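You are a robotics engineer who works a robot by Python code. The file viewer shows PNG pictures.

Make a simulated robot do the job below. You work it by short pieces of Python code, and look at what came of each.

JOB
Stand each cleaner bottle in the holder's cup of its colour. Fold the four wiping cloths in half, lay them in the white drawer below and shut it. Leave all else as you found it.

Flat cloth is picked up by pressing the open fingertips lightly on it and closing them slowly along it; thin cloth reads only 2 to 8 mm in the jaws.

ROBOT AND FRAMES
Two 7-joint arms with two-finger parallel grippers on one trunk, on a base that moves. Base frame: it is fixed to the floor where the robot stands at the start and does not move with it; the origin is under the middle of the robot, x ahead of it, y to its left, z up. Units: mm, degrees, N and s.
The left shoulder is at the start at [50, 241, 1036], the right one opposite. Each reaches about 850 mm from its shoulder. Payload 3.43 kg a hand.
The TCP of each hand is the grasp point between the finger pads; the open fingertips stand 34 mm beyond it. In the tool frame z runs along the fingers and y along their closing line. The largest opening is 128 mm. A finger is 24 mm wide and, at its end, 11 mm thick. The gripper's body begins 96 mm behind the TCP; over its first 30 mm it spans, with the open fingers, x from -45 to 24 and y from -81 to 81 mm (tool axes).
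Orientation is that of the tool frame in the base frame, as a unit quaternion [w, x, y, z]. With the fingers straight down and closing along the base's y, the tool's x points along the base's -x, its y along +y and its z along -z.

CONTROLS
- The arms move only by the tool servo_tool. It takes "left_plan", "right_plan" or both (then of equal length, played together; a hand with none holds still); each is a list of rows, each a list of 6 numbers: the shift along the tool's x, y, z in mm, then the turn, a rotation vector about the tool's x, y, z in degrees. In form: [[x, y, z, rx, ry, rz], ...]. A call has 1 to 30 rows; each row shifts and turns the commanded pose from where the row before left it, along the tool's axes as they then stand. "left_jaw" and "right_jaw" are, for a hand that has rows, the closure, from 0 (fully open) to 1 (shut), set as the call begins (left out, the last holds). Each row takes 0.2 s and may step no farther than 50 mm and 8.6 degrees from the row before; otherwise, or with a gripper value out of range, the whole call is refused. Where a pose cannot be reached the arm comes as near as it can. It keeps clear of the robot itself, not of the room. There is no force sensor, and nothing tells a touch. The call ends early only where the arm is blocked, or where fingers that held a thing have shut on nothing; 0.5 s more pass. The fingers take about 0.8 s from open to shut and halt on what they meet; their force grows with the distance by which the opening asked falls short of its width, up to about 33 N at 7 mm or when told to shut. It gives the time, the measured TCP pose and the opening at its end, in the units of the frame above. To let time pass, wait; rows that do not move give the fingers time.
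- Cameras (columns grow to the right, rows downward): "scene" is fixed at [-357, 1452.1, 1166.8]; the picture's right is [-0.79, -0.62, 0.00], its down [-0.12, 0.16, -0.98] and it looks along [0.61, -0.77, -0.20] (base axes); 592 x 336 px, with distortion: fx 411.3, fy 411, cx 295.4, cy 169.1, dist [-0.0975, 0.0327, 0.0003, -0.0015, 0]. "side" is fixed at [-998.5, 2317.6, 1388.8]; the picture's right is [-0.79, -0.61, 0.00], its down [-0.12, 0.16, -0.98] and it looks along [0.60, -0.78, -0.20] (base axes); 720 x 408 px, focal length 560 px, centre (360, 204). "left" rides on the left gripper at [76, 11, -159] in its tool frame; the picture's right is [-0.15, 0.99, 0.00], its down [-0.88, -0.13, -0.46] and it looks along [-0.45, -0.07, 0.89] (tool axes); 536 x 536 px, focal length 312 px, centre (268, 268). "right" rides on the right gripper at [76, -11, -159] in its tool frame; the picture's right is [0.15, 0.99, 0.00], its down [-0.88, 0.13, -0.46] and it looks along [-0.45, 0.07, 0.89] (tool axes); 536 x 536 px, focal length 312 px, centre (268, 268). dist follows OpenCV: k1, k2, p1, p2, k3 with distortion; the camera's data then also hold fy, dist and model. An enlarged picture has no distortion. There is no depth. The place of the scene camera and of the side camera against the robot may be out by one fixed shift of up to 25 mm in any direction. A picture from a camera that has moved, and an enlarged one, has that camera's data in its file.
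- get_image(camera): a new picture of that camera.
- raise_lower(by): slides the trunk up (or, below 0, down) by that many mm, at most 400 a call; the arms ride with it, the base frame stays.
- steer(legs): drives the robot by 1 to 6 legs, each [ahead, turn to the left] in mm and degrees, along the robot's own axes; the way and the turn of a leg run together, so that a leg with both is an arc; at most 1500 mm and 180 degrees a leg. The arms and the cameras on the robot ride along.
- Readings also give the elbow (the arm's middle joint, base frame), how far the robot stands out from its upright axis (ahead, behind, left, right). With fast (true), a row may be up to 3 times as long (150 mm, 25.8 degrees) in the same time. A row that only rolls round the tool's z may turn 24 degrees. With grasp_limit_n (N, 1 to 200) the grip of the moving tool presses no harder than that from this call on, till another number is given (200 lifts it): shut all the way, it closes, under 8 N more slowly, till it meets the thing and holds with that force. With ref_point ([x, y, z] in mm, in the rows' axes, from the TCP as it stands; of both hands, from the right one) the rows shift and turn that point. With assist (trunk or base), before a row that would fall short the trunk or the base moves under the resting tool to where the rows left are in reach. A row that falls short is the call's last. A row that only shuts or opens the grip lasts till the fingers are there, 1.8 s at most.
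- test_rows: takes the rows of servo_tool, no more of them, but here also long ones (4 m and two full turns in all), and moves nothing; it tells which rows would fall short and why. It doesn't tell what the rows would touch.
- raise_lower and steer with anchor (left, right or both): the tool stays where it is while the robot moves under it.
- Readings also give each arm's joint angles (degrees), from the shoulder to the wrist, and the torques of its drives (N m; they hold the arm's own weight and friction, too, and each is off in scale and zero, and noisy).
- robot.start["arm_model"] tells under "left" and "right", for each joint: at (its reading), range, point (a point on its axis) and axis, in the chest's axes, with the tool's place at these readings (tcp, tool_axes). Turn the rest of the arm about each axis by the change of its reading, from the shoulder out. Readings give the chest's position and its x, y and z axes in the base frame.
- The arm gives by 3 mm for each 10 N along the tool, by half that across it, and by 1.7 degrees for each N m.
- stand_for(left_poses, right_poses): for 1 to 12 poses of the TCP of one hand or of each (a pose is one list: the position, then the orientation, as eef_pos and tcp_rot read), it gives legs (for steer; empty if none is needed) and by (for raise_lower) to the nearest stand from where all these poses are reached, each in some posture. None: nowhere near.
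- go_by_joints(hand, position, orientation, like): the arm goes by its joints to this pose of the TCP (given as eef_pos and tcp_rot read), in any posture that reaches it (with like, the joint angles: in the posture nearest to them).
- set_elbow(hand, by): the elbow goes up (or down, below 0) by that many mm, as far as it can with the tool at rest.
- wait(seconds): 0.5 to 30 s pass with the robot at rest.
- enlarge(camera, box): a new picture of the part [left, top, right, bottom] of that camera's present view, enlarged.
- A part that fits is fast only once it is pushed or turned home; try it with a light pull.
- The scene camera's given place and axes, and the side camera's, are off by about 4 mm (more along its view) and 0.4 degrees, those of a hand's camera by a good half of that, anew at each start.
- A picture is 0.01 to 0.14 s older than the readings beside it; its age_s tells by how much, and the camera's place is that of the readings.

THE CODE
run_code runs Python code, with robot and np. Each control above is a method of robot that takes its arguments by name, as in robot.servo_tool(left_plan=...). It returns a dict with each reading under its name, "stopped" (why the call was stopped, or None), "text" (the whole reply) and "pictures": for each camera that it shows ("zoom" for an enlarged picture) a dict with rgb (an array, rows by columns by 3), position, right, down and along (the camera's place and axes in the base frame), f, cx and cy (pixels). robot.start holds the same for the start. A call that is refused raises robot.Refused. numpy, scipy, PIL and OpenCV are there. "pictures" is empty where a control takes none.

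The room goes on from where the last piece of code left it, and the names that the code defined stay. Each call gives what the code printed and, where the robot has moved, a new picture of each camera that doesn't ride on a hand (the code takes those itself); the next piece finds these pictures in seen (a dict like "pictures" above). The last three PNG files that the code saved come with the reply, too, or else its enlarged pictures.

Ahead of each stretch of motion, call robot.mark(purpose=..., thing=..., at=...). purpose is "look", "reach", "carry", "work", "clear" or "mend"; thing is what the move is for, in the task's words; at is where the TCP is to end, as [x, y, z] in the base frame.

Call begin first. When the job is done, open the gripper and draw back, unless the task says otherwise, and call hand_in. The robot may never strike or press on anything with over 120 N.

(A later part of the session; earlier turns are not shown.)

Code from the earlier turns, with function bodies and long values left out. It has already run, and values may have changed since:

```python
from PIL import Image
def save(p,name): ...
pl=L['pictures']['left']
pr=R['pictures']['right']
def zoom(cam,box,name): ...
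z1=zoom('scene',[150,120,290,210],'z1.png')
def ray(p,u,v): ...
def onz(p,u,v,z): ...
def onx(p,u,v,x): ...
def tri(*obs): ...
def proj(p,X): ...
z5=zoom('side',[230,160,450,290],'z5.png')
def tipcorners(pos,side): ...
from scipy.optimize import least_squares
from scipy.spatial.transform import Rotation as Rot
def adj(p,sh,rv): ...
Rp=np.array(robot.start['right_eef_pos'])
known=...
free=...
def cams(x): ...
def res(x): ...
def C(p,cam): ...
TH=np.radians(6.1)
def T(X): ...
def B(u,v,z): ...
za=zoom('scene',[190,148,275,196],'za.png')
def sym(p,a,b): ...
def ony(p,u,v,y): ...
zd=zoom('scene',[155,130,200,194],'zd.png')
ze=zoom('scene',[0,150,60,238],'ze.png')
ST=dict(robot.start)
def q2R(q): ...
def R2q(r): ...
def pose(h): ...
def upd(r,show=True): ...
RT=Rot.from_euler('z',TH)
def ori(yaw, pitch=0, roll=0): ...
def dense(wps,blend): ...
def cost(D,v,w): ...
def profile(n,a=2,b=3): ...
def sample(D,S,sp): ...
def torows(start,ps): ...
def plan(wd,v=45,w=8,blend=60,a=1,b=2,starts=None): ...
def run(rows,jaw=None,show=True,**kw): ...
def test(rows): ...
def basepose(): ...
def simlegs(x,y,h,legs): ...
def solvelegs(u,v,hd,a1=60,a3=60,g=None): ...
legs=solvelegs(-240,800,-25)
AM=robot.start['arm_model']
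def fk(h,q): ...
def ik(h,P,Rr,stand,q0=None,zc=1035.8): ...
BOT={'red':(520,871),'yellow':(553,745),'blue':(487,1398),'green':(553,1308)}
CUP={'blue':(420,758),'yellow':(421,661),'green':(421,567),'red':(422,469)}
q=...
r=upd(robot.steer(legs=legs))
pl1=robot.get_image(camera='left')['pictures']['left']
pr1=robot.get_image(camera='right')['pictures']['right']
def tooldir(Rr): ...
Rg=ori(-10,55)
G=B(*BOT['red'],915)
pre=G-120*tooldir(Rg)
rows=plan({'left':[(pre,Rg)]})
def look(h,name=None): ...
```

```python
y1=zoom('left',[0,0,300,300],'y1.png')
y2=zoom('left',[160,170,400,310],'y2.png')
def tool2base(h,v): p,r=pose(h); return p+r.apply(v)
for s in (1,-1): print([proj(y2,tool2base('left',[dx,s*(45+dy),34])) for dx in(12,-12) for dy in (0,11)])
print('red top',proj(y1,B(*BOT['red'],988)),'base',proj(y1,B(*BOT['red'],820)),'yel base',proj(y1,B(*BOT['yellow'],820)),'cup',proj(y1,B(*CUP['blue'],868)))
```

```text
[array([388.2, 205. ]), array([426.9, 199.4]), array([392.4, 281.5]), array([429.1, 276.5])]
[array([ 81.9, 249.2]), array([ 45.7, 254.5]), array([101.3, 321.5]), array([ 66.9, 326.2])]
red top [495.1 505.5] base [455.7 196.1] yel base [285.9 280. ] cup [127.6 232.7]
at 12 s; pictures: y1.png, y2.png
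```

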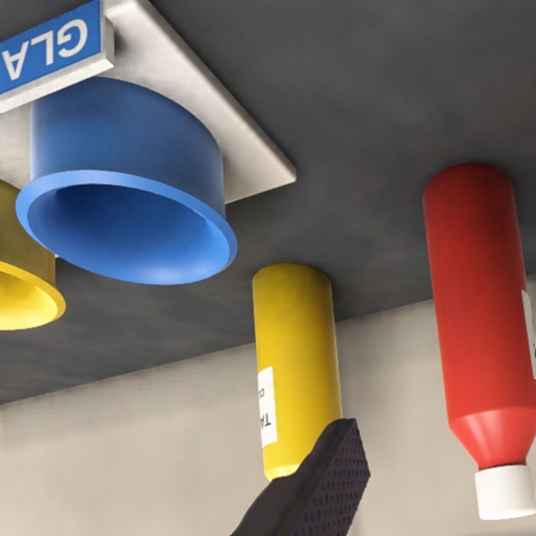

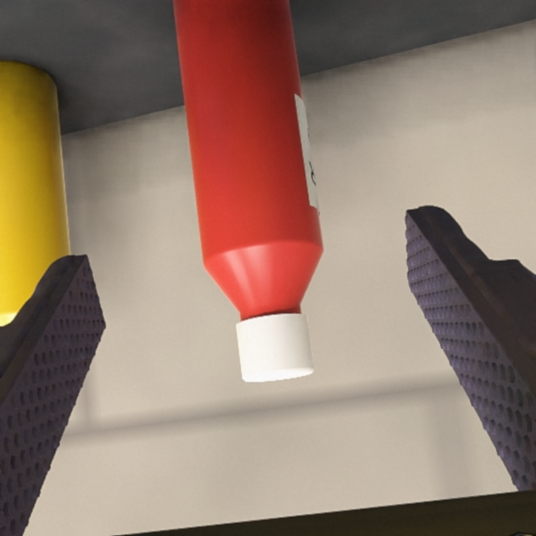

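```python
def adjh(p,sh,rv):
    q=dict(p); M=np.array([p['right'],p['down'],p['along']]).T
    M2=M@Rot.from_rotvec(np.radians(rv)).as_matrix()
    q['position']=np.array(p['position'])+M@sh; q['right'],q['down'],q['along']=M2.T
    return q
def AD(cam,p,c): return (adjh if cam in('left','right') else adj)(p,*c[cam])
PL2=pose('left'); PR0=(Rp,q2R(robot.start['right_tcp_rot']))
fing=[('left',y2,PL2,45,1,12,(406,210)),('left',y2,PL2,45,1,-12,(409,285)),('left',y2,PL2,45,-1,12,(87,255)),('left',y2,PL2,45,-1,-12,(105,327)),
      ('right',pr,PR0,64,1,12,(365.5,238.5)),('right',pr,PR0,64,-1,12,(166.5,210)),('right',pr,PR0,64,1,-12,(358,269)),('right',pr,PR0,64,-1,-12,(167,245))]
free['redNL'].append(('right',pr1,(296,225))); free['grNR'].append(('right',pr1,(335,205)))
free['grFL']=[('left',pl1,(315,238)),('scene',z1,(346,253)),('side',z5,(262,184))]
free['yelFR']=[('left',pl1,(344,208)),('scene',z1,(331,261)),('side',z5,(251,189.5))]
free['redtop']=[('left',y2,(278,375)),('scene',zd,(228,54)),('side',z5,(93,66))]
free['holderFL']=[('left',y1,(296,180)),('scene',za,(10,247))]
free['bluecup']=[('left',y1,(127,227)),('scene',za,(130,161)),('side',z5,(198,142))]
names=list(free); flat=[names.index(n) for n in('redNL','grNR','redNR','grFL','yelFR')]
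def res(x):
    c=cams(x);r=[]
    for cam,p,X,uv in known: r+=list((proj(AD(cam,p,c),X)-uv)/1.5)
    for cam,p,(P,R_),hw,sg,dx,uv in fing: r+=list((proj(AD(cam,p,c),P+R_.apply([dx*x[-3],sg*(hw+x[-2]),34+x[-1]]))-uv)/1.5)
    for i,n in enumerate(names):
        X=x[27+3*i:30+3*i]
        for cam,p,uv in free[n]: r+=list((proj(AD(cam,p,c),X)-uv)/1.5)
    r+=list(x[0:3]/15)+list(x[3:6]/3)+list(x[6:9]/.3)+list(x[9:12]/3)+list(x[12:15]/.3)+list(x[15:18]/1.8)+list(x[18:21]/.25)+list(x[21:24]/1.8)+list(x[24:27]/.25)
    zs=np.array([x[29+3*i] for i in flat]); r+=list((zs-zs.mean())/1.0)+[(x[38]-x[41])/1,(x[-3]-1)/.1,x[-2]/3,x[-1]/1]
    return np.array(r)
x0=np.zeros(30+3*len(names)); x0[-3]=1
for i,n in enumerate(names): x0[27+3*i:30+3*i]=tri(*[(p,*uv) for _,p,uv in free[n]])[0]
s=least_squares(res,x0);print(s.cost,s.x[:27],s.x[-3:]); CAL=cams(s.x)
for i,n in enumerate(names): print(n,T(s.x[27+3*i:30+3*i]))
print(np.abs(res(s.x)).max())
def C(p,cam): return AD(cam,p,CAL)
zr=s.x[29+3*names.index('bluecup')]; zt=np.mean([s.x[29+3*i] for i in flat]); print(zt,zr)
print([T(onz(C(za,'scene'),u,v,zr)) for u,v in [(130,161),(251,131),(360,105),(460,80)]])
ztop=s.x[29+3*names.index('redtop')]
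print(T(onz(C(zd,'scene'),335,32,ztop)),T(onz(C(ze,'scene'),76,57,ztop)),T(onz(C(ze,'scene'),173,30,ztop)))
```

```text
15.123044064092431 [-0.3 -4.3  4.2 -0.3 -0.2  0.7 -0.  -0.4  0.2  0.3  0.  -0.5 -0.2  0.
 -0.  -2.5 -1.5  2.7  0.  -0.2 -0.   0.7 -0.4  0.3  0.1  0.1  0. ] [ 1.   1.3 -0.2]
redNL [ 43.9 474.9 821.2]
grNR [ 37.8 508.5 820.9]
redNR [ 31.7 214.9 820.9]
drTL [-19.4 473.7 788.8]
drTR [-15.9  48.4 787.8]
grFL [299.9 764.2 821.3]
yelFR [291.5 796.4 821.2]
redtop [513.8 875.  991.5]
holderFL [465.7 804.7 826.9]
bluecup [411.8 765.  871.8]
1.5918003085366763
821.110088637505 871.8400714349576
[array([412.4, 766.2, 871.8]), array([413.8, 669.9, 871.8]), array([413.1, 576.5, 871.8]), array([414.9, 479.3, 871.8])]
[548.8 746.9 991.5] [ 479.1 1399.8  991.5] [ 540.  1312.1  991.5]
at 12 s; pictures: none, as the robot has not moved
```

```python
BOT.update(red=(514.5,874.5),yellow=(549,747),blue=(480,1400),green=(542,1311))
CUP={'blue':(412,765),'yellow':(413,669.5),'green':(413.5,574.5),'red':(414.5,478.5)}
G=B(*BOT['red'],915)
run(plan({'left':[(G,Rg)]},v=35))
def grip(hs,width,n=1,**kw):
    hs=[hs] if isinstance(hs,str) else hs
    return run({h:[[0.]*6]*n for h in hs},jaw={h:width for h in hs},**kw)
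p=look('left','l3.png')
print(proj(C(p,'left'),B(*BOT['red'],821)),proj(C(p,'left'),B(*BOT['red'],915)))
```

```text
t 13.8 stopped None base [160.9, 459.3, -20.2] chest [156.2, 458.1, 1032.2]
  left T [515.2 874.3 914.9] w 89.9 j [98.0, 63.3, -97.1, 100.3, 44.1, -60.0, 67.4] tq [11.22, -2.2, 6.57, -0.58, -0.69, 0.22, 0.22] elb [ 170.  1165.6 1051. ]
  right T [ 31.5 453.3 903.8] w 128.0 j [105.3, 47.7, -87.7, 113.8, -74.9, 98.2, -112.5] tq [11.93, -1.19, 5.9, -1.04, -0.03, 0.02, 0.04] elb [-203.9  273.3 1092. ]
[253.3 110. ] [272.6 263.9]
at 14 s; pictures: scene, side, l3.png
```

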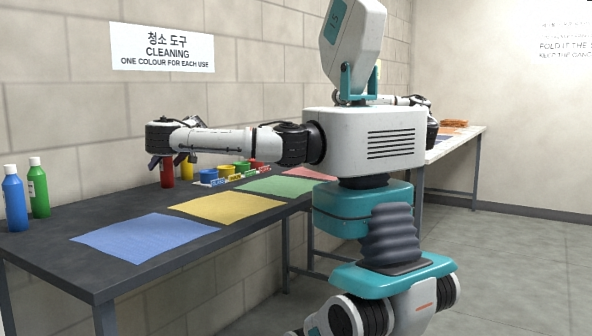

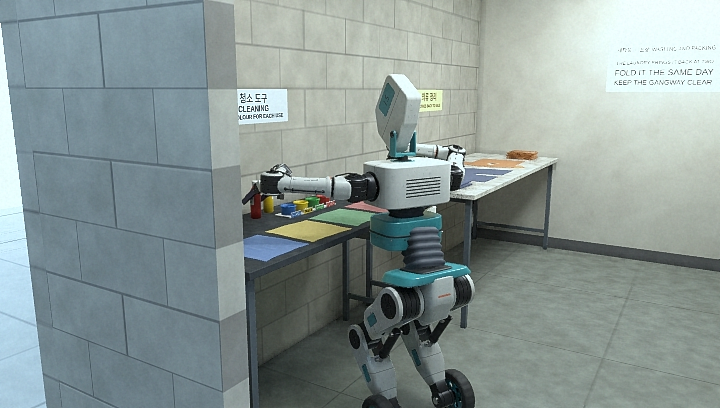

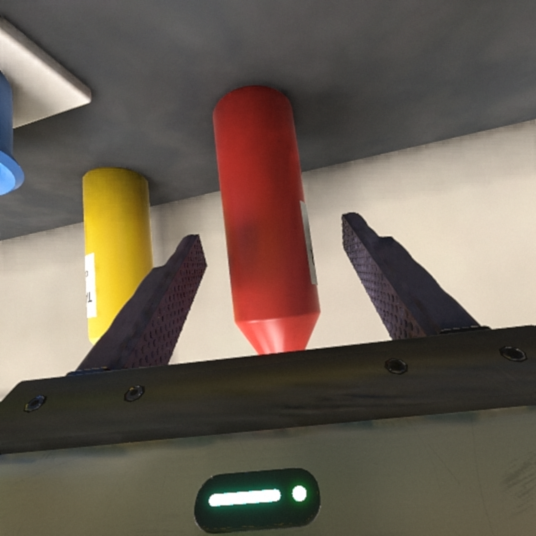

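```python
grip('left',0,grasp_limit_n=20)
if 40<ST['left_grip_width']<52:
    robot.mark(purpose='carry',thing='red cleaner bottle',at=[float(x) for x in B(*CUP['red'],921)])
    Rc=ori(-32,55)
    rows=plan({'left':[(B(505,872,985),Rg,35),(B(425,790,1000),ori(-15,55),70),(B(*CUP['red'],990),Rc)]},v=45); test(rows)
    run(rows)
    pl4=look('left','l4.png'); y3=zoom('left',[130,10,370,250],'y3.png')
```

```text
t 15.7 stopped None base [160.9, 459.3, -20.2] chest [156.2, 458.0, 1033.1]
  left T [514.7 874.4 915.2] w 46.4 j [97.8, 63.4, -97.0, 100.4, 43.9, -60.0, 67.5] tq [11.73, -1.58, 6.41, -0.84, -0.64, 0.19, 0.14] elb [ 170.  1165.6 1052. ]
  right T [ 31.4 453.1 903.9] w 128.0 j [105.2, 47.7, -87.7, 113.8, -75.0, 98.1, -112.4] tq [11.71, -0.83, 5.82, -1.0, -0.01, -0.01, 0.02] elb [-203.9  273.3 1092. ]
13 rows: every row is in reach
t 18.9 stopped None base [160.9, 459.3, -20.2] chest [156.4, 458.0, 1035.9]
  left T [414.6 478.6 989.2] w 46.2 j [100.3, 6.6, -89.7, 62.4, 53.0, -63.1, 59.7] tq [18.38, 0.62, 6.08, -1.06, -0.9, 0.72, 0.2] elb [ 192.   872.6 1091. ]
  right T [ 31.7 453.2 903.9] w 128.0 j [104.9, 47.7, -87.9, 114.0, -75.4, 97.8, -112.4] tq [11.44, -0.31, 5.78, -1.12, -0.03, 0.01, 0.1] elb [-204.   272.3 1094. ]
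at 19 s; pictures: scene, side, l4.png, y3.png
```

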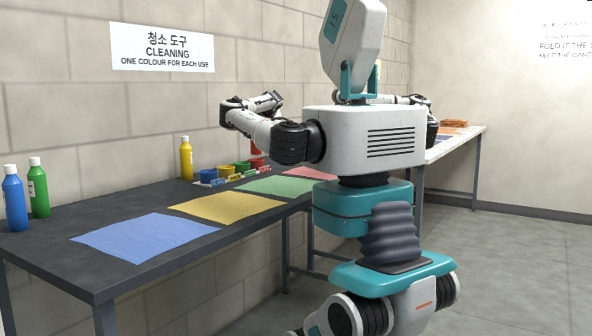

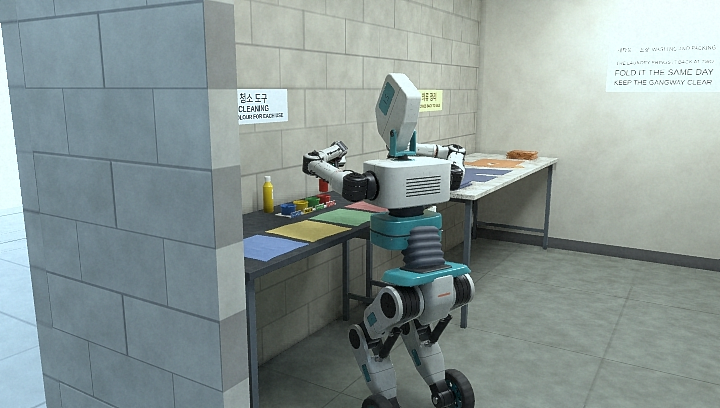

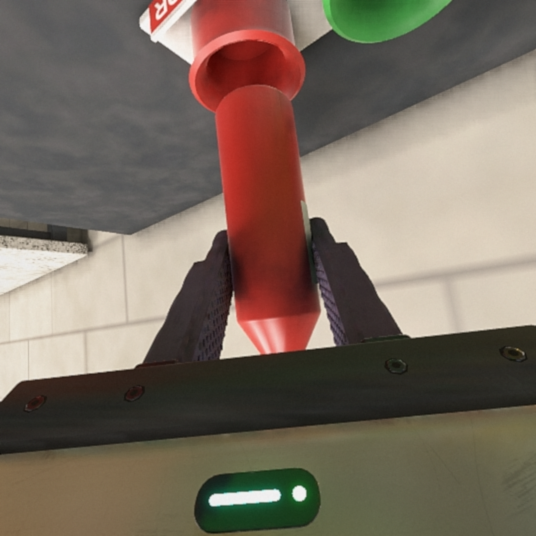

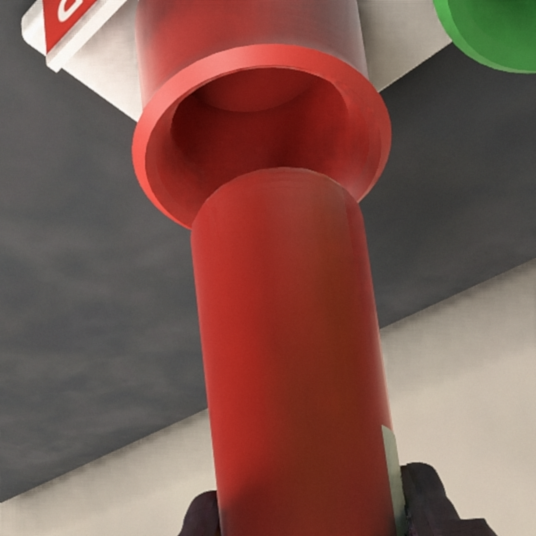

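```python
from PIL import ImageDraw
def circ(c,r,n=48): return [np.array(c)+r*np.array([np.cos(a),np.sin(a),0]) for a in np.linspace(0,2*np.pi,n)]
def overlay(p,cam,curves,name):
    im=Image.fromarray(p['rgb']).convert('RGB'); d=ImageDraw.Draw(im); q=C(p,cam)
    for cv,col in curves: d.line([tuple(proj(q,X)) for X in cv],fill=col,width=1)
    im.save(name)
def fitcirc(p,cam,pts,z):
    P=np.array([T(onz(C(p,cam),u,v,z)) for u,v in pts])[:,:2]
    s=least_squares(lambda x: np.linalg.norm(P-x[:2],axis=1)-x[2],[*P.mean(0),30]); return s.x,np.abs(s.fun).max().round(1)
print('rim outer',[fitcirc(y3,'left',[(132,150),(150,103),(200,60),(260,44),(320,53),(372,87),(391,133),(380,175),(160,210)],z) for z in (866,869,872)])
P=pose('left')[0]
print('foot',fitcirc(y3,'left',[(192,225),(210,195),(245,172),(283,167),(320,173),(350,192)],P[2]-94+2))
print('foot on table', T(P))
overlay(y3,'left',[(circ(B(*CUP['red'],869),35),'yellow'),(circ(B(*CUP['red'],872),31),'yellow'),(circ(P-[0,0,92],23.5),'cyan'),(circ(B(*CUP['red'],829),26),'white')],'o.png')
y4=zoom('scene',[235,135,285,180],'y4.png')
overlay(y4,'scene',[(circ(B(*CUP['red'],869),35),'yellow'),(circ(P-[0,0,92],23.5),'cyan')],'y4.png')
```

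```text
rim outer [(array([423. , 471.6,  37.3]), np.float64(0.4)), (array([420. , 473.7,  36.5]), np.float64(0.3)), (array([417. , 475.8,  35.8]), np.float64(0.3))]
foot (array([412.5, 480.2,  22. ]), np.float64(0.4))
foot on table [414.6 478.6 989.2]
at 19 s; pictures: o.png, y4.png
```

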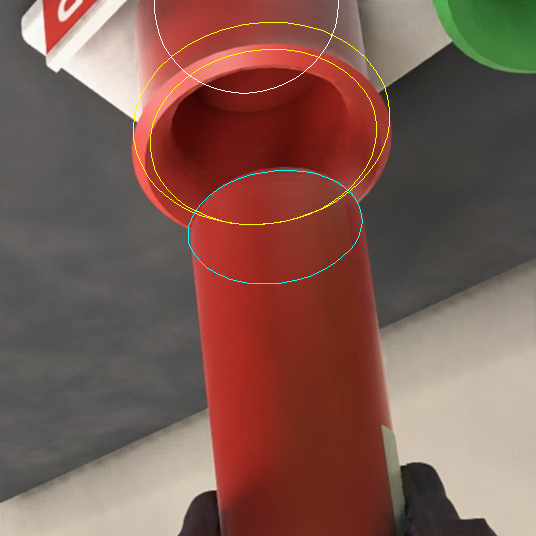

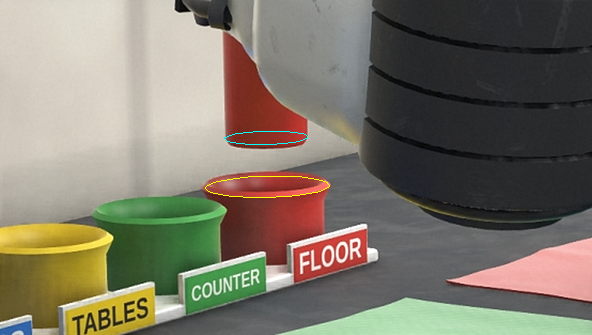

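```python
CUP['red']=(418.3,475.5)
run(plan({'left':[(B(*CUP['red'],968),Rc,10),(B(*CUP['red'],924),Rc)]},v=16,a=0,b=1))
pl5=look('left','l5.png'); y5=zoom('scene',[235,135,285,180],'y5.png')
```

```text
t 20.3 stopped None base [160.9, 459.3, -20.2] chest [156.5, 457.9, 1035.6]
  left T [419.1 474.8 923.9] w 46.2 j [94.7, 6.9, -93.4, 63.3, 47.6, -58.1, 65.1] tq [18.23, 0.21, 6.46, -1.02, -0.81, 0.54, 0.12] elb [ 197.2  873.1 1060. ]
  right T [ 31.6 453.  903.7] w 128.0 j [104.9, 47.8, -87.9, 114.0, -75.3, 97.9, -112.4] tq [12.16, -1.36, 5.95, -1.11, 0.03, 0.08, 0.05] elb [-204.   272.3 1094. ]
at 20 s; pictures: scene, side, l5.png, y5.png
```

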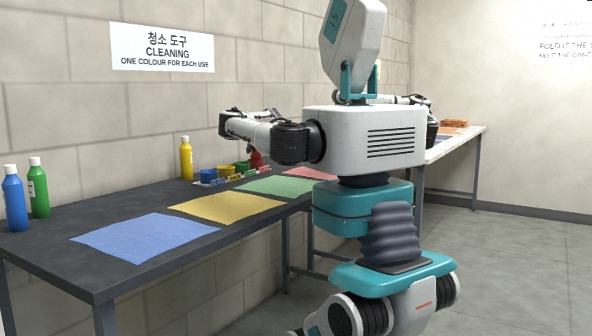

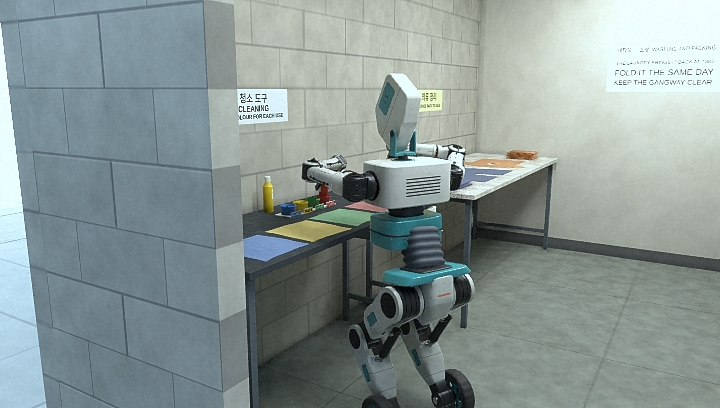

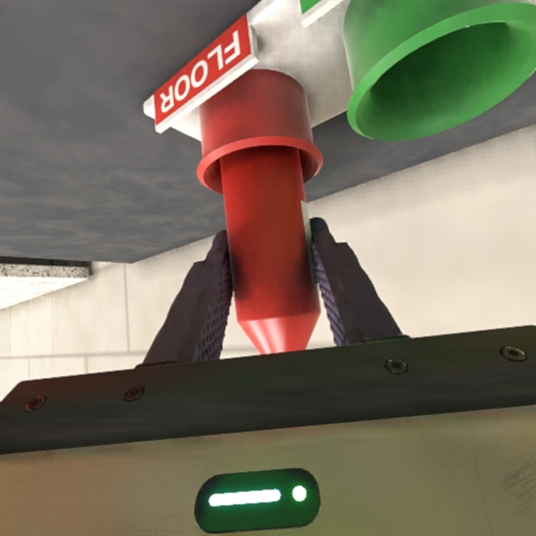

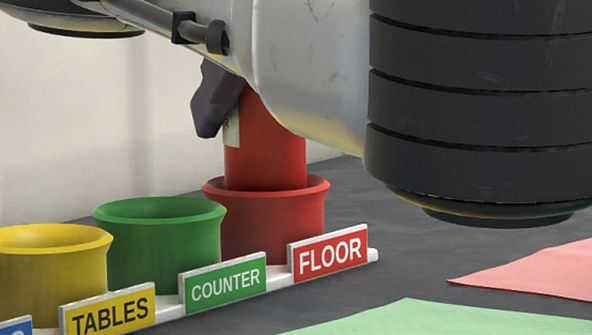

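```python
def fl(X): return [round(float(x),1) for x in X]
robot.mark(purpose='clear',thing='red cleaner bottle',at=fl(pose('left')[0]-100*tooldir(Rc)))
grip('left',80)
chk=look('left','l6.png')
Rg=ori(22,55); G=B(*BOT['green'],915); pre=G-120*tooldir(Rg)
robot.mark(purpose='reach',thing='green cleaner bottle',at=fl(G))
rows=plan({'left':[(pose('left')[0]-120*tooldir(Rc),Rc,45),(B(360,950,1000),ori(0,55),150),(pre,Rg)]},v=48); test(rows)
run(rows)
pl7=look('left','l7.png'); y7=zoom('left',[180,60,440,320],'y7.png')
overlay(y7,'left',[(circ(B(*BOT[c],z),r),'yellow') for c in('green','blue') for z,r in((822.5,23),(991,15))],'y7.png')
```

```text
t 21.3 stopped None base [160.9, 459.3, -20.2] chest [156.2, 458.0, 1035.7]
  left T [418.9 475.6 924.8] w 80.2 j [94.8, 7.0, -93.3, 63.5, 47.7, -58.2, 65.1] tq [16.35, 0.05, 4.86, -0.85, -0.57, 0.37, 0.2] elb [ 197.2  873.1 1060. ]
  right T [ 31.5 453.2 903.9] w 128.0 j [104.9, 47.7, -87.9, 114.0, -75.3, 97.9, -112.4] tq [11.78, -0.77, 5.78, -0.9, 0.01, 0.03, 0.09] elb [-204.   272.3 1094. ]
20 rows: every row is in reach
t 25.9 stopped None base [160.9, 459.3, -20.2] chest [156.2, 458.0, 1035.7]
  left T [ 449.2 1274.5  983.4] w 80.2 j [108.7, 103.7, -89.1, 100.1, 51.0, -69.1, 45.1] tq [3.23, -5.49, 6.04, 0.33, -0.53, 0.58, 0.23] elb [   1.4 1291.3 1019. ]
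  right T [ 31.5 453.1 903.9] w 128.0 j [104.9, 47.8, -87.9, 114.0, -75.3, 97.9, -112.4] tq [11.82, -1.29, 5.91, -0.82, -0.02, 0.03, 0.05] elb [-205.   272.4 1094. ]
at 26 s; pictures: scene, side, l6.png, l7.png, y7.png
```

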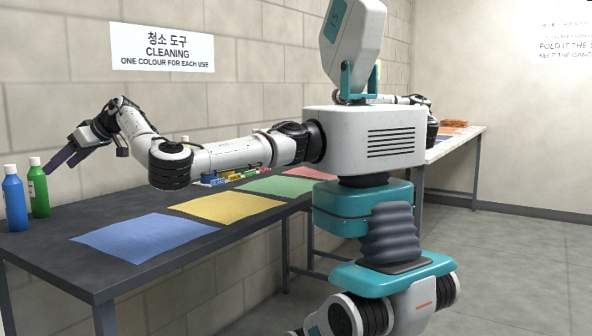

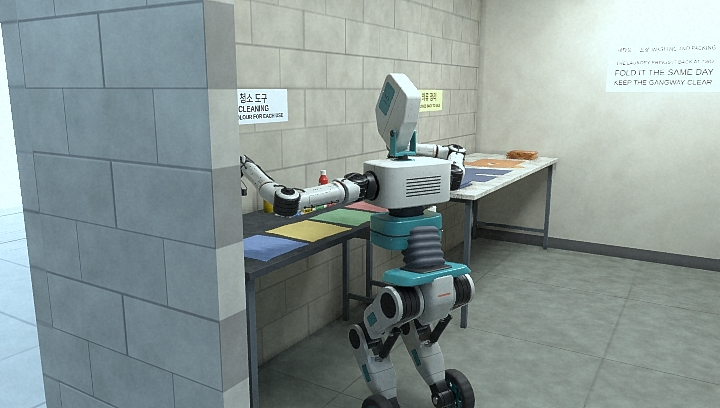

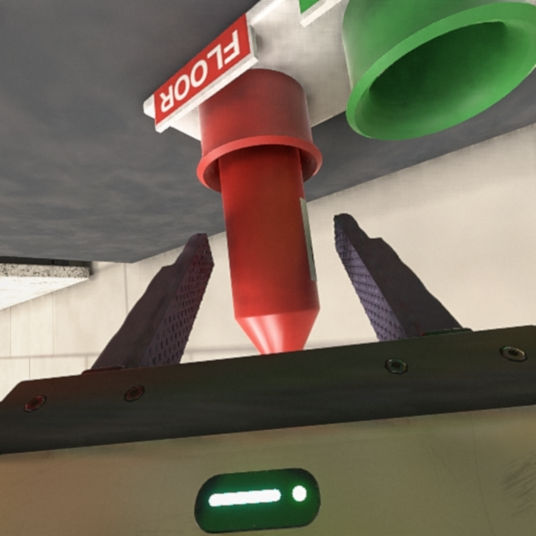

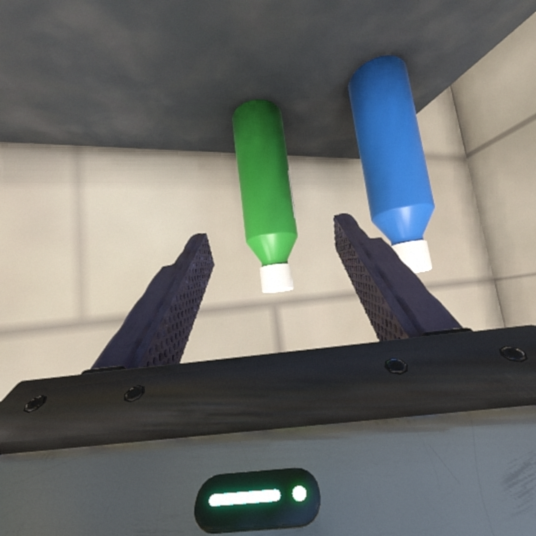

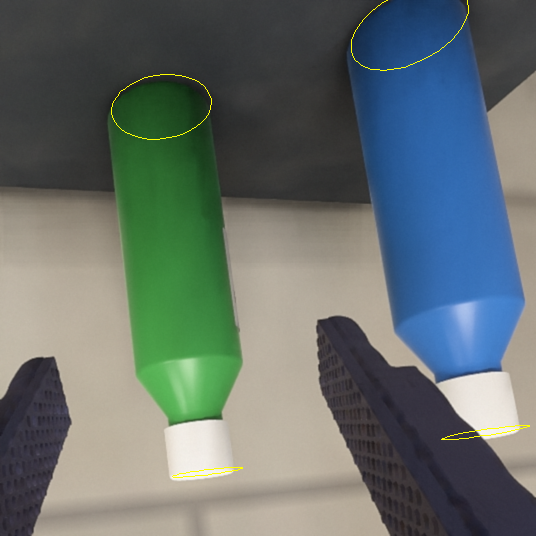

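```python
X,e=tri((C(y7,'left'),200.5,474),(C(ze,'scene'),173,30)); print('green',T(X),e)
Xb,e=tri((C(y7,'left'),479,432),(C(ze,'scene'),76,57)); print('blue',T(Xb),e)
print(fitcirc(y7,'left',[(108,115),(115,98),(135,85),(160,80),(185,83),(205,95)],823))
BOT['green']=tuple(T(X)[:2]); BOT['blue']=tuple(T(Xb)[:2])
G=B(*BOT['green'],915)
if np.linalg.norm(T(G)[:2]-[542,1311])<10:
    run(plan({'left':[(G,Rg)]},v=35))
    pl8=look('left'); overlay(pl8,'left',[(circ(B(*BOT[c],z),r),'yellow') for c in('green','blue') for z,r in((823,22),(943,24))],'l8.png')
```

```text
green [ 546.1 1309.3  990.8] [0.2, 0.2]
blue [ 481.5 1398.9  990.7] [0.4, 0.4]
(array([ 545.2, 1310.1,   23.6]), np.float64(0.3))
t 27.4 stopped None base [160.9, 459.3, -20.2] chest [156.2, 458.0, 1035.7]
  left T [ 546.3 1308.7  915.2] w 80.2 j [100.6, 89.7, -97.7, 72.3, 54.5, -47.6, 44.1] tq [6.03, -3.17, 5.84, -0.57, -0.39, 0.78, 0.2] elb [  67.8 1263.  1037. ]
  right T [ 31.4 453.1 903.9] w 128.0 j [104.9, 47.8, -87.9, 114.0, -75.3, 97.9, -112.4] tq [11.66, -0.99, 5.85, -1.08, 0.02, 0.05, 0.08] elb [-205.   272.4 1094. ]
at 27 s; pictures: scene, side, l8.png
```

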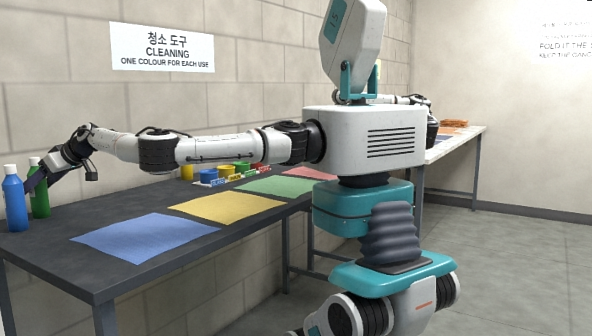

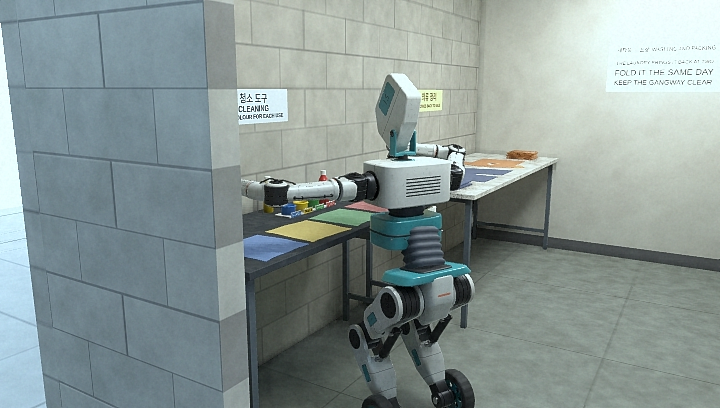

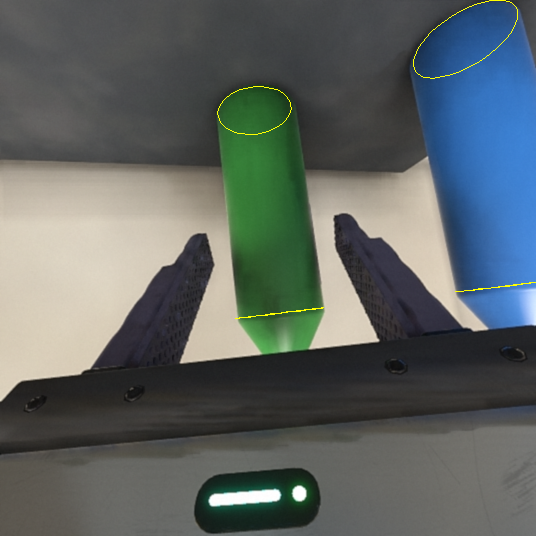

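```python
for z in (868,870,872): print(z,fitcirc(chk,'left',[(346,108),(352,128),(375,139),(420,135),(470,115),(510,88),(360,80),(390,48),(430,24),(480,7)],z),
     fitcirc(y1,'left',[(16,205),(25,185),(55,172),(100,169),(150,178),(200,200),(230,226),(237,248),(225,269),(190,282),(150,284),(100,274),(55,255),(25,228)],z))
CUP.update(green=(417,571.5),yellow=(416,667),blue=(415,762.5))
grip('left',0,grasp_limit_n=20)
if 40<ST['left_grip_width']<52:
    robot.mark(purpose='carry',thing='green cleaner bottle',at=fl(B(*CUP['green'],924)))
    Rc=ori(-22,55)
    rows=plan({'left':[(B(530,1300,985),Rg,35),(B(420,950,1000),ori(0,55),150),(B(*CUP['green'],990),Rc)]},v=48); test(rows)
    run(rows)
    y9=zoom('left',[130,10,370,250],'y9.png'); P=pose('left')[0]
    overlay(y9,'left',[(circ(B(*CUP['green'],870),36),'yellow'),(circ(P-[0,0,92],23.5),'cyan')],'y9.png')
```

```text
868 (array([419.8, 567.2,  36.4]), np.float64(0.7)) (array([421.6, 758.4,  37.4]), np.float64(1.0))
870 (array([416.4, 567.4,  35.6]), np.float64(0.6)) (array([419.3, 760.8,  36.9]), np.float64(1.0))
872 (array([413. , 567.6,  34.7]), np.float64(0.6)) (array([417. , 763.1,  36.4]), np.float64(0.9))
t 29.2 stopped None base [160.9, 459.3, -20.2] chest [156.2, 458.1, 1035.7]
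  left T [ 546.  1309.4  915.8] w 46.7 j [100.6, 89.8, -97.6, 72.3, 54.5, -47.7, 44.0] tq [6.3, -3.56, 6.25, -0.14, -0.19, 0.8, 0.19] elb [  67.8 1263.  1037. ]
  right T [ 31.4 453.2 904. ] w 128.0 j [104.9, 47.7, -87.9, 114.0, -75.3, 97.9, -112.4] tq [11.81, -0.69, 5.92, -1.0, 0.0, 0.05, 0.07] elb [-204.   272.3 1094. ]
19 rows: every row is in reach
t 33.5 stopped None base [160.9, 459.3, -20.2] chest [156.4, 458.0, 1036.0]
  left T [413.8 571.2 987.2] w 46.4 j [102.8, 19.8, -92.6, 82.8, 49.6, -73.6, 73.6] tq [16.75, -0.11, 6.81, -1.44, -1.21, 0.49, 0.26] elb [ 210.6  943.1 1101. ]
  right T [ 31.6 453.2 903.9] w 128.0 j [104.9, 47.7, -87.9, 114.0, -75.4, 97.8, -112.4] tq [11.31, -0.36, 5.89, -0.63, 0.04, 0.0, 0.05] elb [-204.   272.3 1094. ]
at 33 s; pictures: scene, side, y9.png
```

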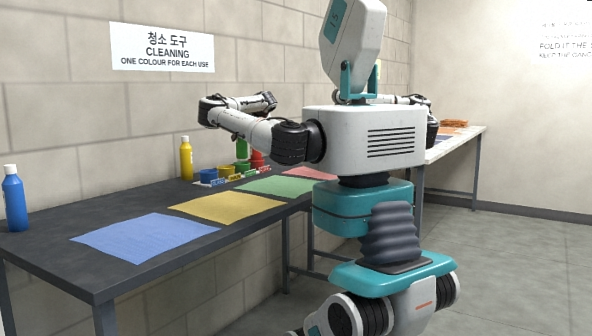

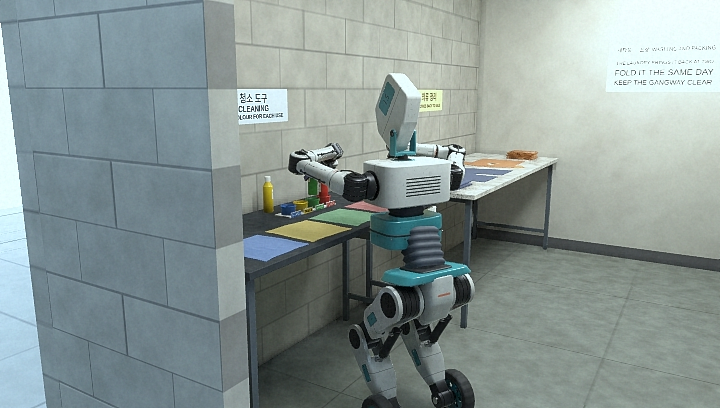

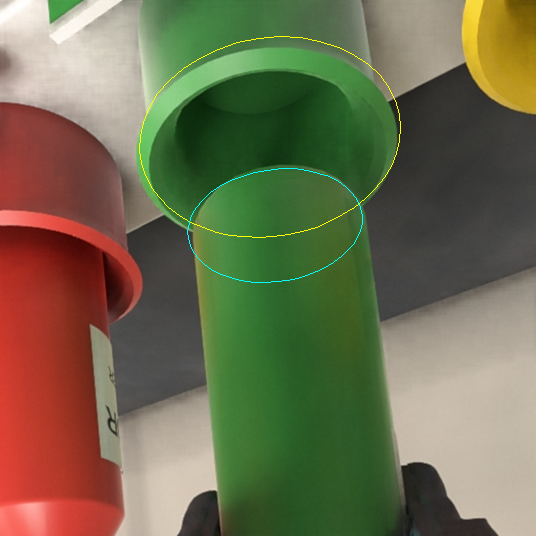

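```python
Rm0=q2R(robot.start['left_tcp_rot']); 
MOUNT={}
for h,p in (('left',pl),('right',pr)):
    P0=np.array(robot.start[h+'_eef_pos']); R0=q2R(robot.start[h+'_tcp_rot'])
    MOUNT[h]=(R0.inv().apply(p['position']-P0),R0.inv()*Rot.from_matrix(np.array([p['right'],p['down'],p['along']]).T))
def campose(h):
    p=look(h); Rr=Rot.from_matrix(np.array([p['right'],p['down'],p['along']]).T)*MOUNT[h][1].inv()
    return p['position']-Rr.apply(MOUNT[h][0]),Rr
print(MOUNT['left'][0],MOUNT['right'][0])
cp=campose('left'); print(T(cp[0]),T(pose('left')[0]),np.degrees((cp[1].inv()*Rc).as_rotvec()),np.degrees((pose('left')[1].inv()*Rc).as_rotvec()))
for z in (869,870,871): print(fitcirc(y9,'left',[(136,155),(155,105),(205,64),(270,47),(330,57),(378,88),(398,137),(385,182),(163,213)],z))
```

```text
[  76.6   11.8 -159.8] [  77.3  -11.4 -159.1]
[413.9 570.8 987.5] [413.8 571.2 987.2] [-0.1  0.1 -0.2] [-0.   0.1 -0.3]
(array([420.6, 568.5,  36.9]), np.float64(0.3))
(array([419.5, 569.1,  36.7]), np.float64(0.3))
(array([418.4, 569.6,  36.4]), np.float64(0.3))
at 33 s; pictures: none, as the robot has not moved
```

```python
CUP.update(green=(418.7,569.3),yellow=(418.5,665),blue=(418.5,761))
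run(plan({'left':[(B(*CUP['green'],968),Rc,10),(B(*CUP['green'],923.5),Rc)]},v=16,a=0,b=1))
pl10=look('left','l10.png')
```

```text
t 34.8 stopped None base [160.9, 459.3, -20.2] chest [156.2, 458.0, 1035.9]
  left T [419.5 569.4 923.8] w 46.4 j [97.1, 20.1, -96.1, 83.5, 43.3, -69.7, 78.8] tq [16.7, -0.16, 5.82, -0.85, -0.77, 0.19, 0.17] elb [ 215.5  941.5 1071. ]
  right T [ 31.4 453.1 903.9] w 128.0 j [104.9, 47.8, -87.9, 114.0, -75.4, 97.8, -112.4] tq [12.15, -1.07, 5.79, -0.79, -0.02, 0.06, 0.05] elb [-205.   272.4 1094. ]
at 35 s; pictures: scene, side, l10.png
```

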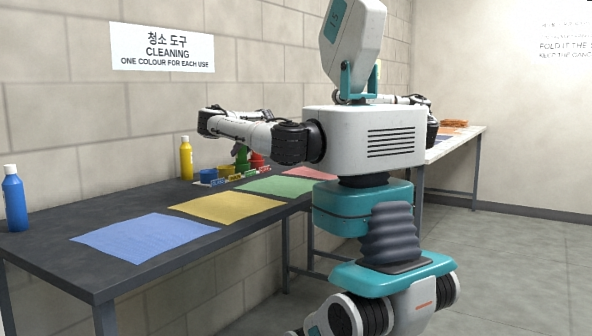

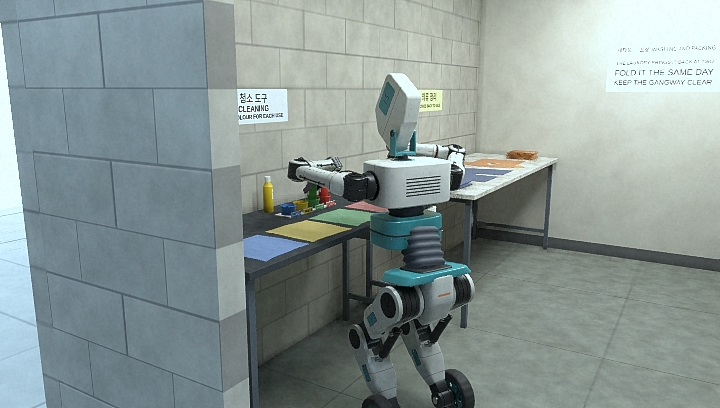

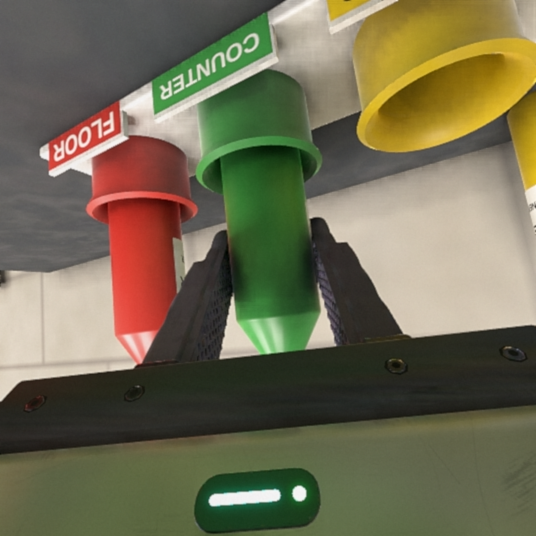

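```python
robot.mark(purpose='clear',thing='green cleaner bottle',at=fl(pose('left')[0]-100*tooldir(Rc)))
grip('left',70,show=False)
BOT['yellow']=(551,746)
Rg=ori(-15,55); G=B(*BOT['yellow'],915); pre=G-110*tooldir(Rg)
robot.mark(purpose='reach',thing='yellow cleaner bottle',at=fl(G))
rows=plan({'left':[(pose('left')[0]-115*tooldir(Rc),Rc,35),(B(375,775,1000),Rg,60),(pre,Rg)]},v=45); test(rows)
run(rows,jaw={'left':74})
y11=zoom('left',[140,60,400,320],'y11.png')
overlay(y11,'left',[(circ(B(*BOT[c],z),r),'red') for c in('yellow',) for z,r in((823,23),(991,13))],'y11o.png')
```

```text
10 rows: every row is in reach
t 38.0 stopped None base [160.9, 459.3, -20.2] chest [156.3, 458.0, 1035.5]
  left T [464.3 770.5 978.3] w 73.4 j [103.6, 51.0, -93.4, 102.5, 49.9, -71.4, 69.2] tq [12.53, -2.16, 6.32, -1.25, -0.77, 0.32, 0.22] elb [ 196.1 1108.5 1084. ]
  right T [ 31.5 453.2 904. ] w 128.0 j [105.0, 47.7, -87.9, 114.0, -75.3, 97.9, -112.4] tq [11.82, -1.34, 5.84, -1.12, -0.03, 0.03, 0.05] elb [-204.   272.3 1094. ]
at 38 s; pictures: scene, side, y11.png, y11o.png
```

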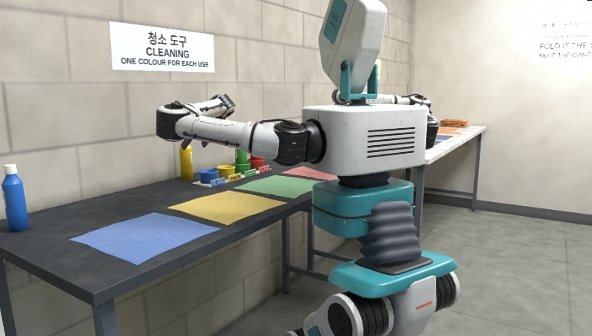

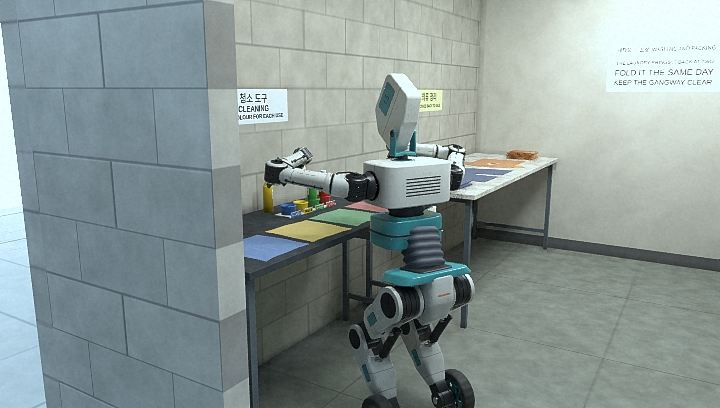

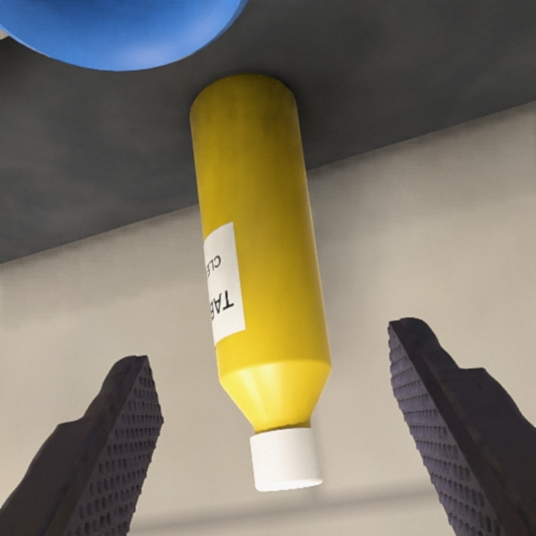

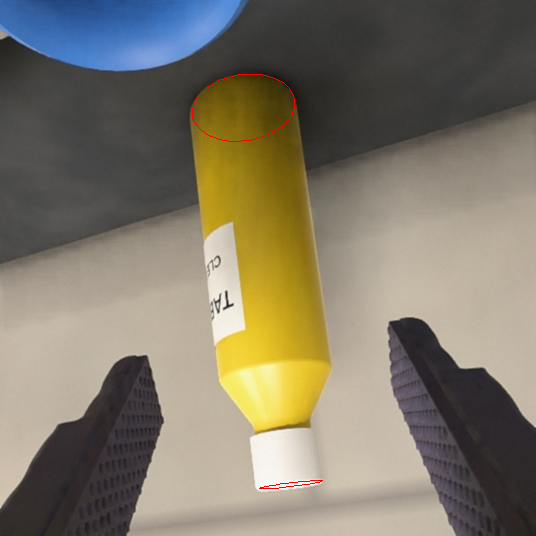

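```python
G=B(551.7,745.8,915)
run(plan({'left':[(G,Rg)]},v=35),show=False)
grip('left',0,grasp_limit_n=20)
if 40<ST['left_grip_width']<52:
    robot.mark(purpose='carry',thing='yellow cleaner bottle',at=fl(B(*CUP['yellow'],924)))
    Rc=ori(-15,55)
    rows=plan({'left':[(B(540,742,995),Rg,35),(B(*CUP['yellow'],990),Rc)]},v=40); test(rows)
    run(rows)
    y12=zoom('left',[130,10,370,250],'y12.png'); P=pose('left')[0]
    overlay(y12,'left',[(circ(B(*CUP['yellow'],870.5),36.5),'red'),(circ(P-[0,0,92],23.5),'cyan')],'y12.png')
```

```text
t 41.1 stopped None base [160.9, 459.3, -20.2] chest [156.2, 458.0, 1036.3]
  left T [552.  745.9 915.4] w 46.2 j [95.2, 41.4, -95.6, 79.2, 46.8, -56.4, 64.3] tq [15.41, -0.7, 6.04, -0.67, -0.54, 0.45, 0.12] elb [ 215.7 1056.2 1057. ]
  right T [ 31.4 453.2 904. ] w 128.0 j [104.9, 47.8, -87.9, 114.0, -75.4, 97.8, -112.4] tq [11.65, -1.05, 5.97, -0.69, 0.01, 0.03, 0.06] elb [-204.   272.3 1094. ]
7 rows: every row is in reach
t 42.9 stopped None base [160.9, 459.3, -20.2] chest [156.3, 458.0, 1035.8]
  left T [417.6 664.  989.6] w 46.2 j [104.8, 32.6, -93.5, 97.2, 48.7, -80.5, 79.7] tq [16.2, -1.34, 7.22, -2.1, -1.15, 0.16, 0.13] elb [ 214.  1012.1 1104. ]
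  right T [ 31.6 453.2 904. ] w 128.0 j [105.0, 47.7, -87.9, 114.0, -75.3, 97.9, -112.4] tq [11.39, -0.39, 5.86, -0.67, -0.05, -0.01, 0.08] elb [-204.   272.3 1094. ]
at 43 s; pictures: scene, side, y12.png
```

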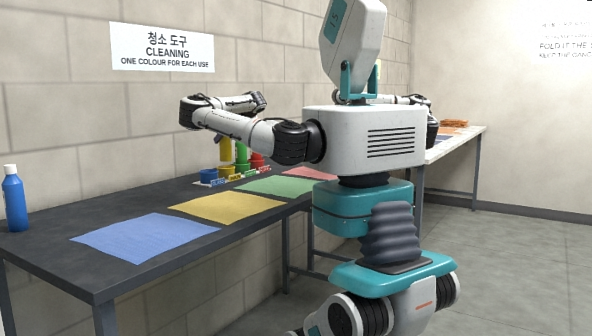

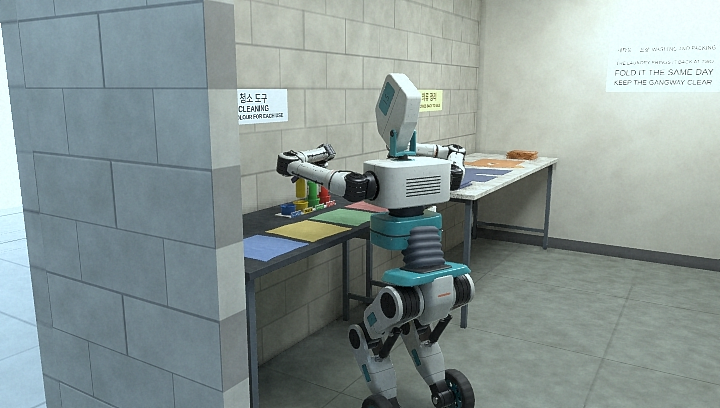

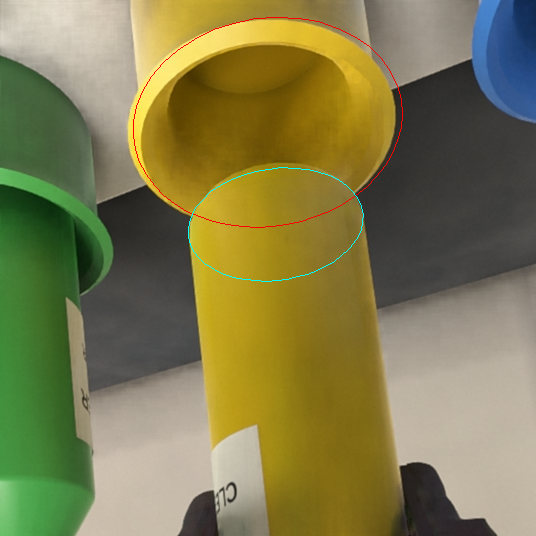

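```python
CUP.update(yellow=(418.5,663.3),blue=(418.5,757.5))
run(plan({'left':[(B(*CUP['yellow'],968),Rc,10),(B(*CUP['yellow'],923.5),Rc)]},v=16,a=0,b=1))
pl13=look('left','l13.png')
if np.linalg.norm(T(pose('left')[0])-[*CUP['yellow'],923.5])<2.5:
    robot.mark(purpose='clear',thing='yellow cleaner bottle',at=fl(pose('left')[0]-100*tooldir(Rc)))
    grip('left',72,show=False)
    Rg=ori(25,55); G=B(*BOT['blue'],915); pre=G-110*tooldir(Rg)
    robot.mark(purpose='reach',thing='blue cleaner bottle',at=fl(G))
    rows=plan({'left':[(pose('left')[0]-115*tooldir(Rc),Rc,45),(B(345,1050,995),ori(5,55),150),(pre,Rg)]},v=48); test(rows)
    run(rows,jaw={'left':76})
    y14=zoom('left',[140,60,400,320],'y14.png')
    overlay(y14,'left',[(circ(B(*BOT[c],z),r),'red') for c in('blue',) for z,r in((823,23),(991,13))],'y14.png')
```

```text
t 44.3 stopped None base [160.9, 459.3, -20.2] chest [156.3, 457.9, 1036.0]
  left T [419.2 663.6 923.6] w 46.2 j [98.5, 33.7, -96.8, 99.2, 42.0, -76.5, 84.5] tq [14.31, -0.3, 6.7, -1.11, -0.85, -0.26, 0.18] elb [ 219.4 1015.5 1073. ]
  right T [ 31.6 453.  903.9] w 128.0 j [104.9, 47.8, -87.9, 114.0, -75.4, 97.8, -112.4] tq [11.45, -0.77, 5.78, -0.92, -0.02, -0.01, 0.07] elb [-205.   272.4 1094. ]
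18 rows: every row is in reach
t 49.1 stopped None base [160.9, 459.3, -20.2] chest [156.2, 458.0, 1036.6]
  left T [ 398.5 1361.2  980.1] w 76.1 j [113.8, 114.5, -88.1, 98.1, 54.0, -67.5, 32.7] tq [0.69, -6.21, 5.76, 0.94, -0.36, 0.9, 0.22] elb [ -50.1 1299.8  993. ]
  right T [ 31.4 453.1 903.9] w 128.0 j [104.8, 47.8, -87.9, 114.1, -75.4, 97.8, -112.4] tq [11.9, -0.77, 5.73, -1.07, 0.0, 0.06, 0.07] elb [-205.   272.4 1094. ]
at 49 s; pictures: scene, side, l13.png, y14.png
```

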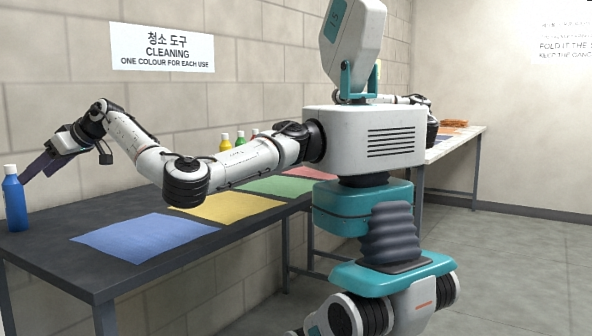

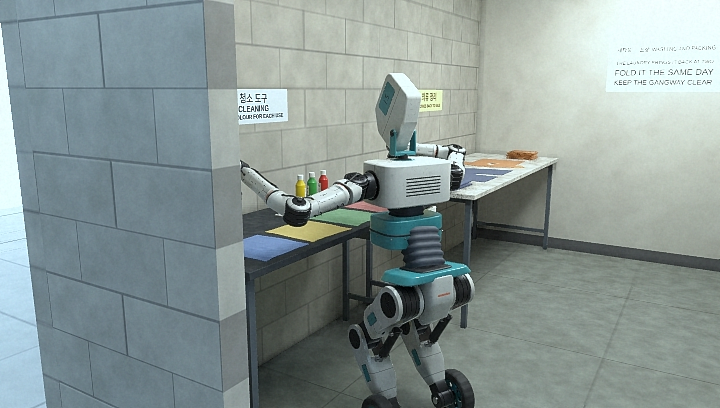

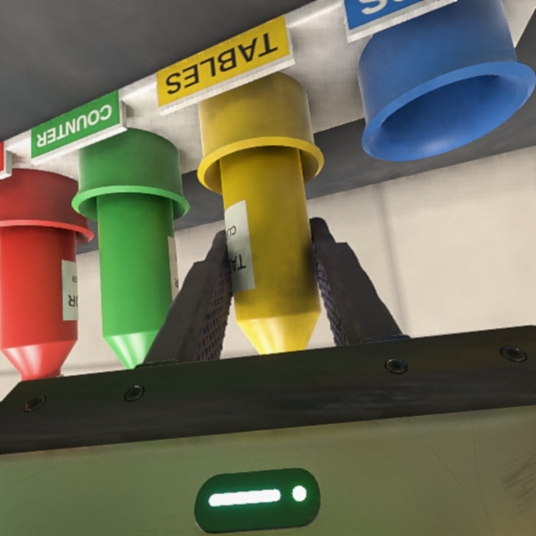

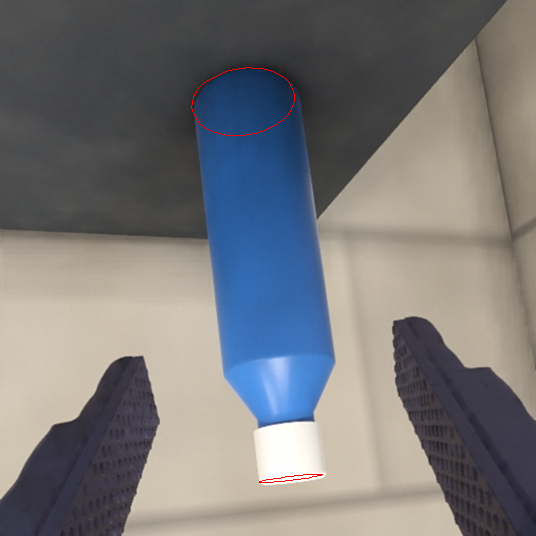

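```python
G=B(481.7,1399.8,915)
run(plan({'left':[(G,Rg)]},v=35),show=False)
grip('left',0,grasp_limit_n=20)
if 40<ST['left_grip_width']<52:
    robot.mark(purpose='carry',thing='blue cleaner bottle',at=fl(B(*CUP['blue'],924)))
    Rc=ori(-12,55)
    rows=plan({'left':[(B(472,1385,990),Rg,35),(B(*CUP['blue'],990),Rc)]},v=48); test(rows)
    run(rows)
    y15=zoom('left',[130,10,370,250],'y15.png'); P=pose('left')[0]
    overlay(y15,'left',[(circ(B(*CUP['blue'],870.5),36.5),'red'),(circ(P-[0,0,92],23.5),'cyan')],'y15.png')
```

```text
t 52.2 stopped None base [160.9, 459.3, -20.2] chest [156.2, 458.0, 1036.6]
  left T [ 481.3 1400.1  915.4] w 46.7 j [109.7, 102.3, -100.9, 74.2, 57.3, -47.5, 32.0] tq [2.89, -6.33, 6.24, 0.43, -0.3, 0.77, 0.16] elb [   9.2 1288.4 1017. ]
  right T [ 31.5 453.2 903.9] w 128.0 j [104.9, 47.8, -87.9, 114.1, -75.4, 97.8, -112.4] tq [11.86, -0.56, 5.78, -0.73, 0.02, 0.01, 0.06] elb [-204.   272.3 1095. ]
17 rows: every row is in reach
t 56.6 stopped None base [160.9, 459.3, -20.2] chest [156.4, 458.0, 1035.7]
  left T [418.8 758.  992.6] w 46.7 j [108.4, 48.2, -95.6, 109.8, 50.2, -80.4, 79.1] tq [14.2, -1.58, 7.2, -2.03, -1.12, 0.18, 0.14] elb [ 196.8 1096.4 1104. ]
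  right T [ 31.6 453.2 903.9] w 128.0 j [104.9, 47.8, -87.9, 114.0, -75.3, 97.9, -112.4] tq [11.75, -0.49, 5.85, -0.75, -0.02, 0.0, 0.07] elb [-204.   272.3 1094. ]
at 57 s; pictures: scene, side, y15.png
```

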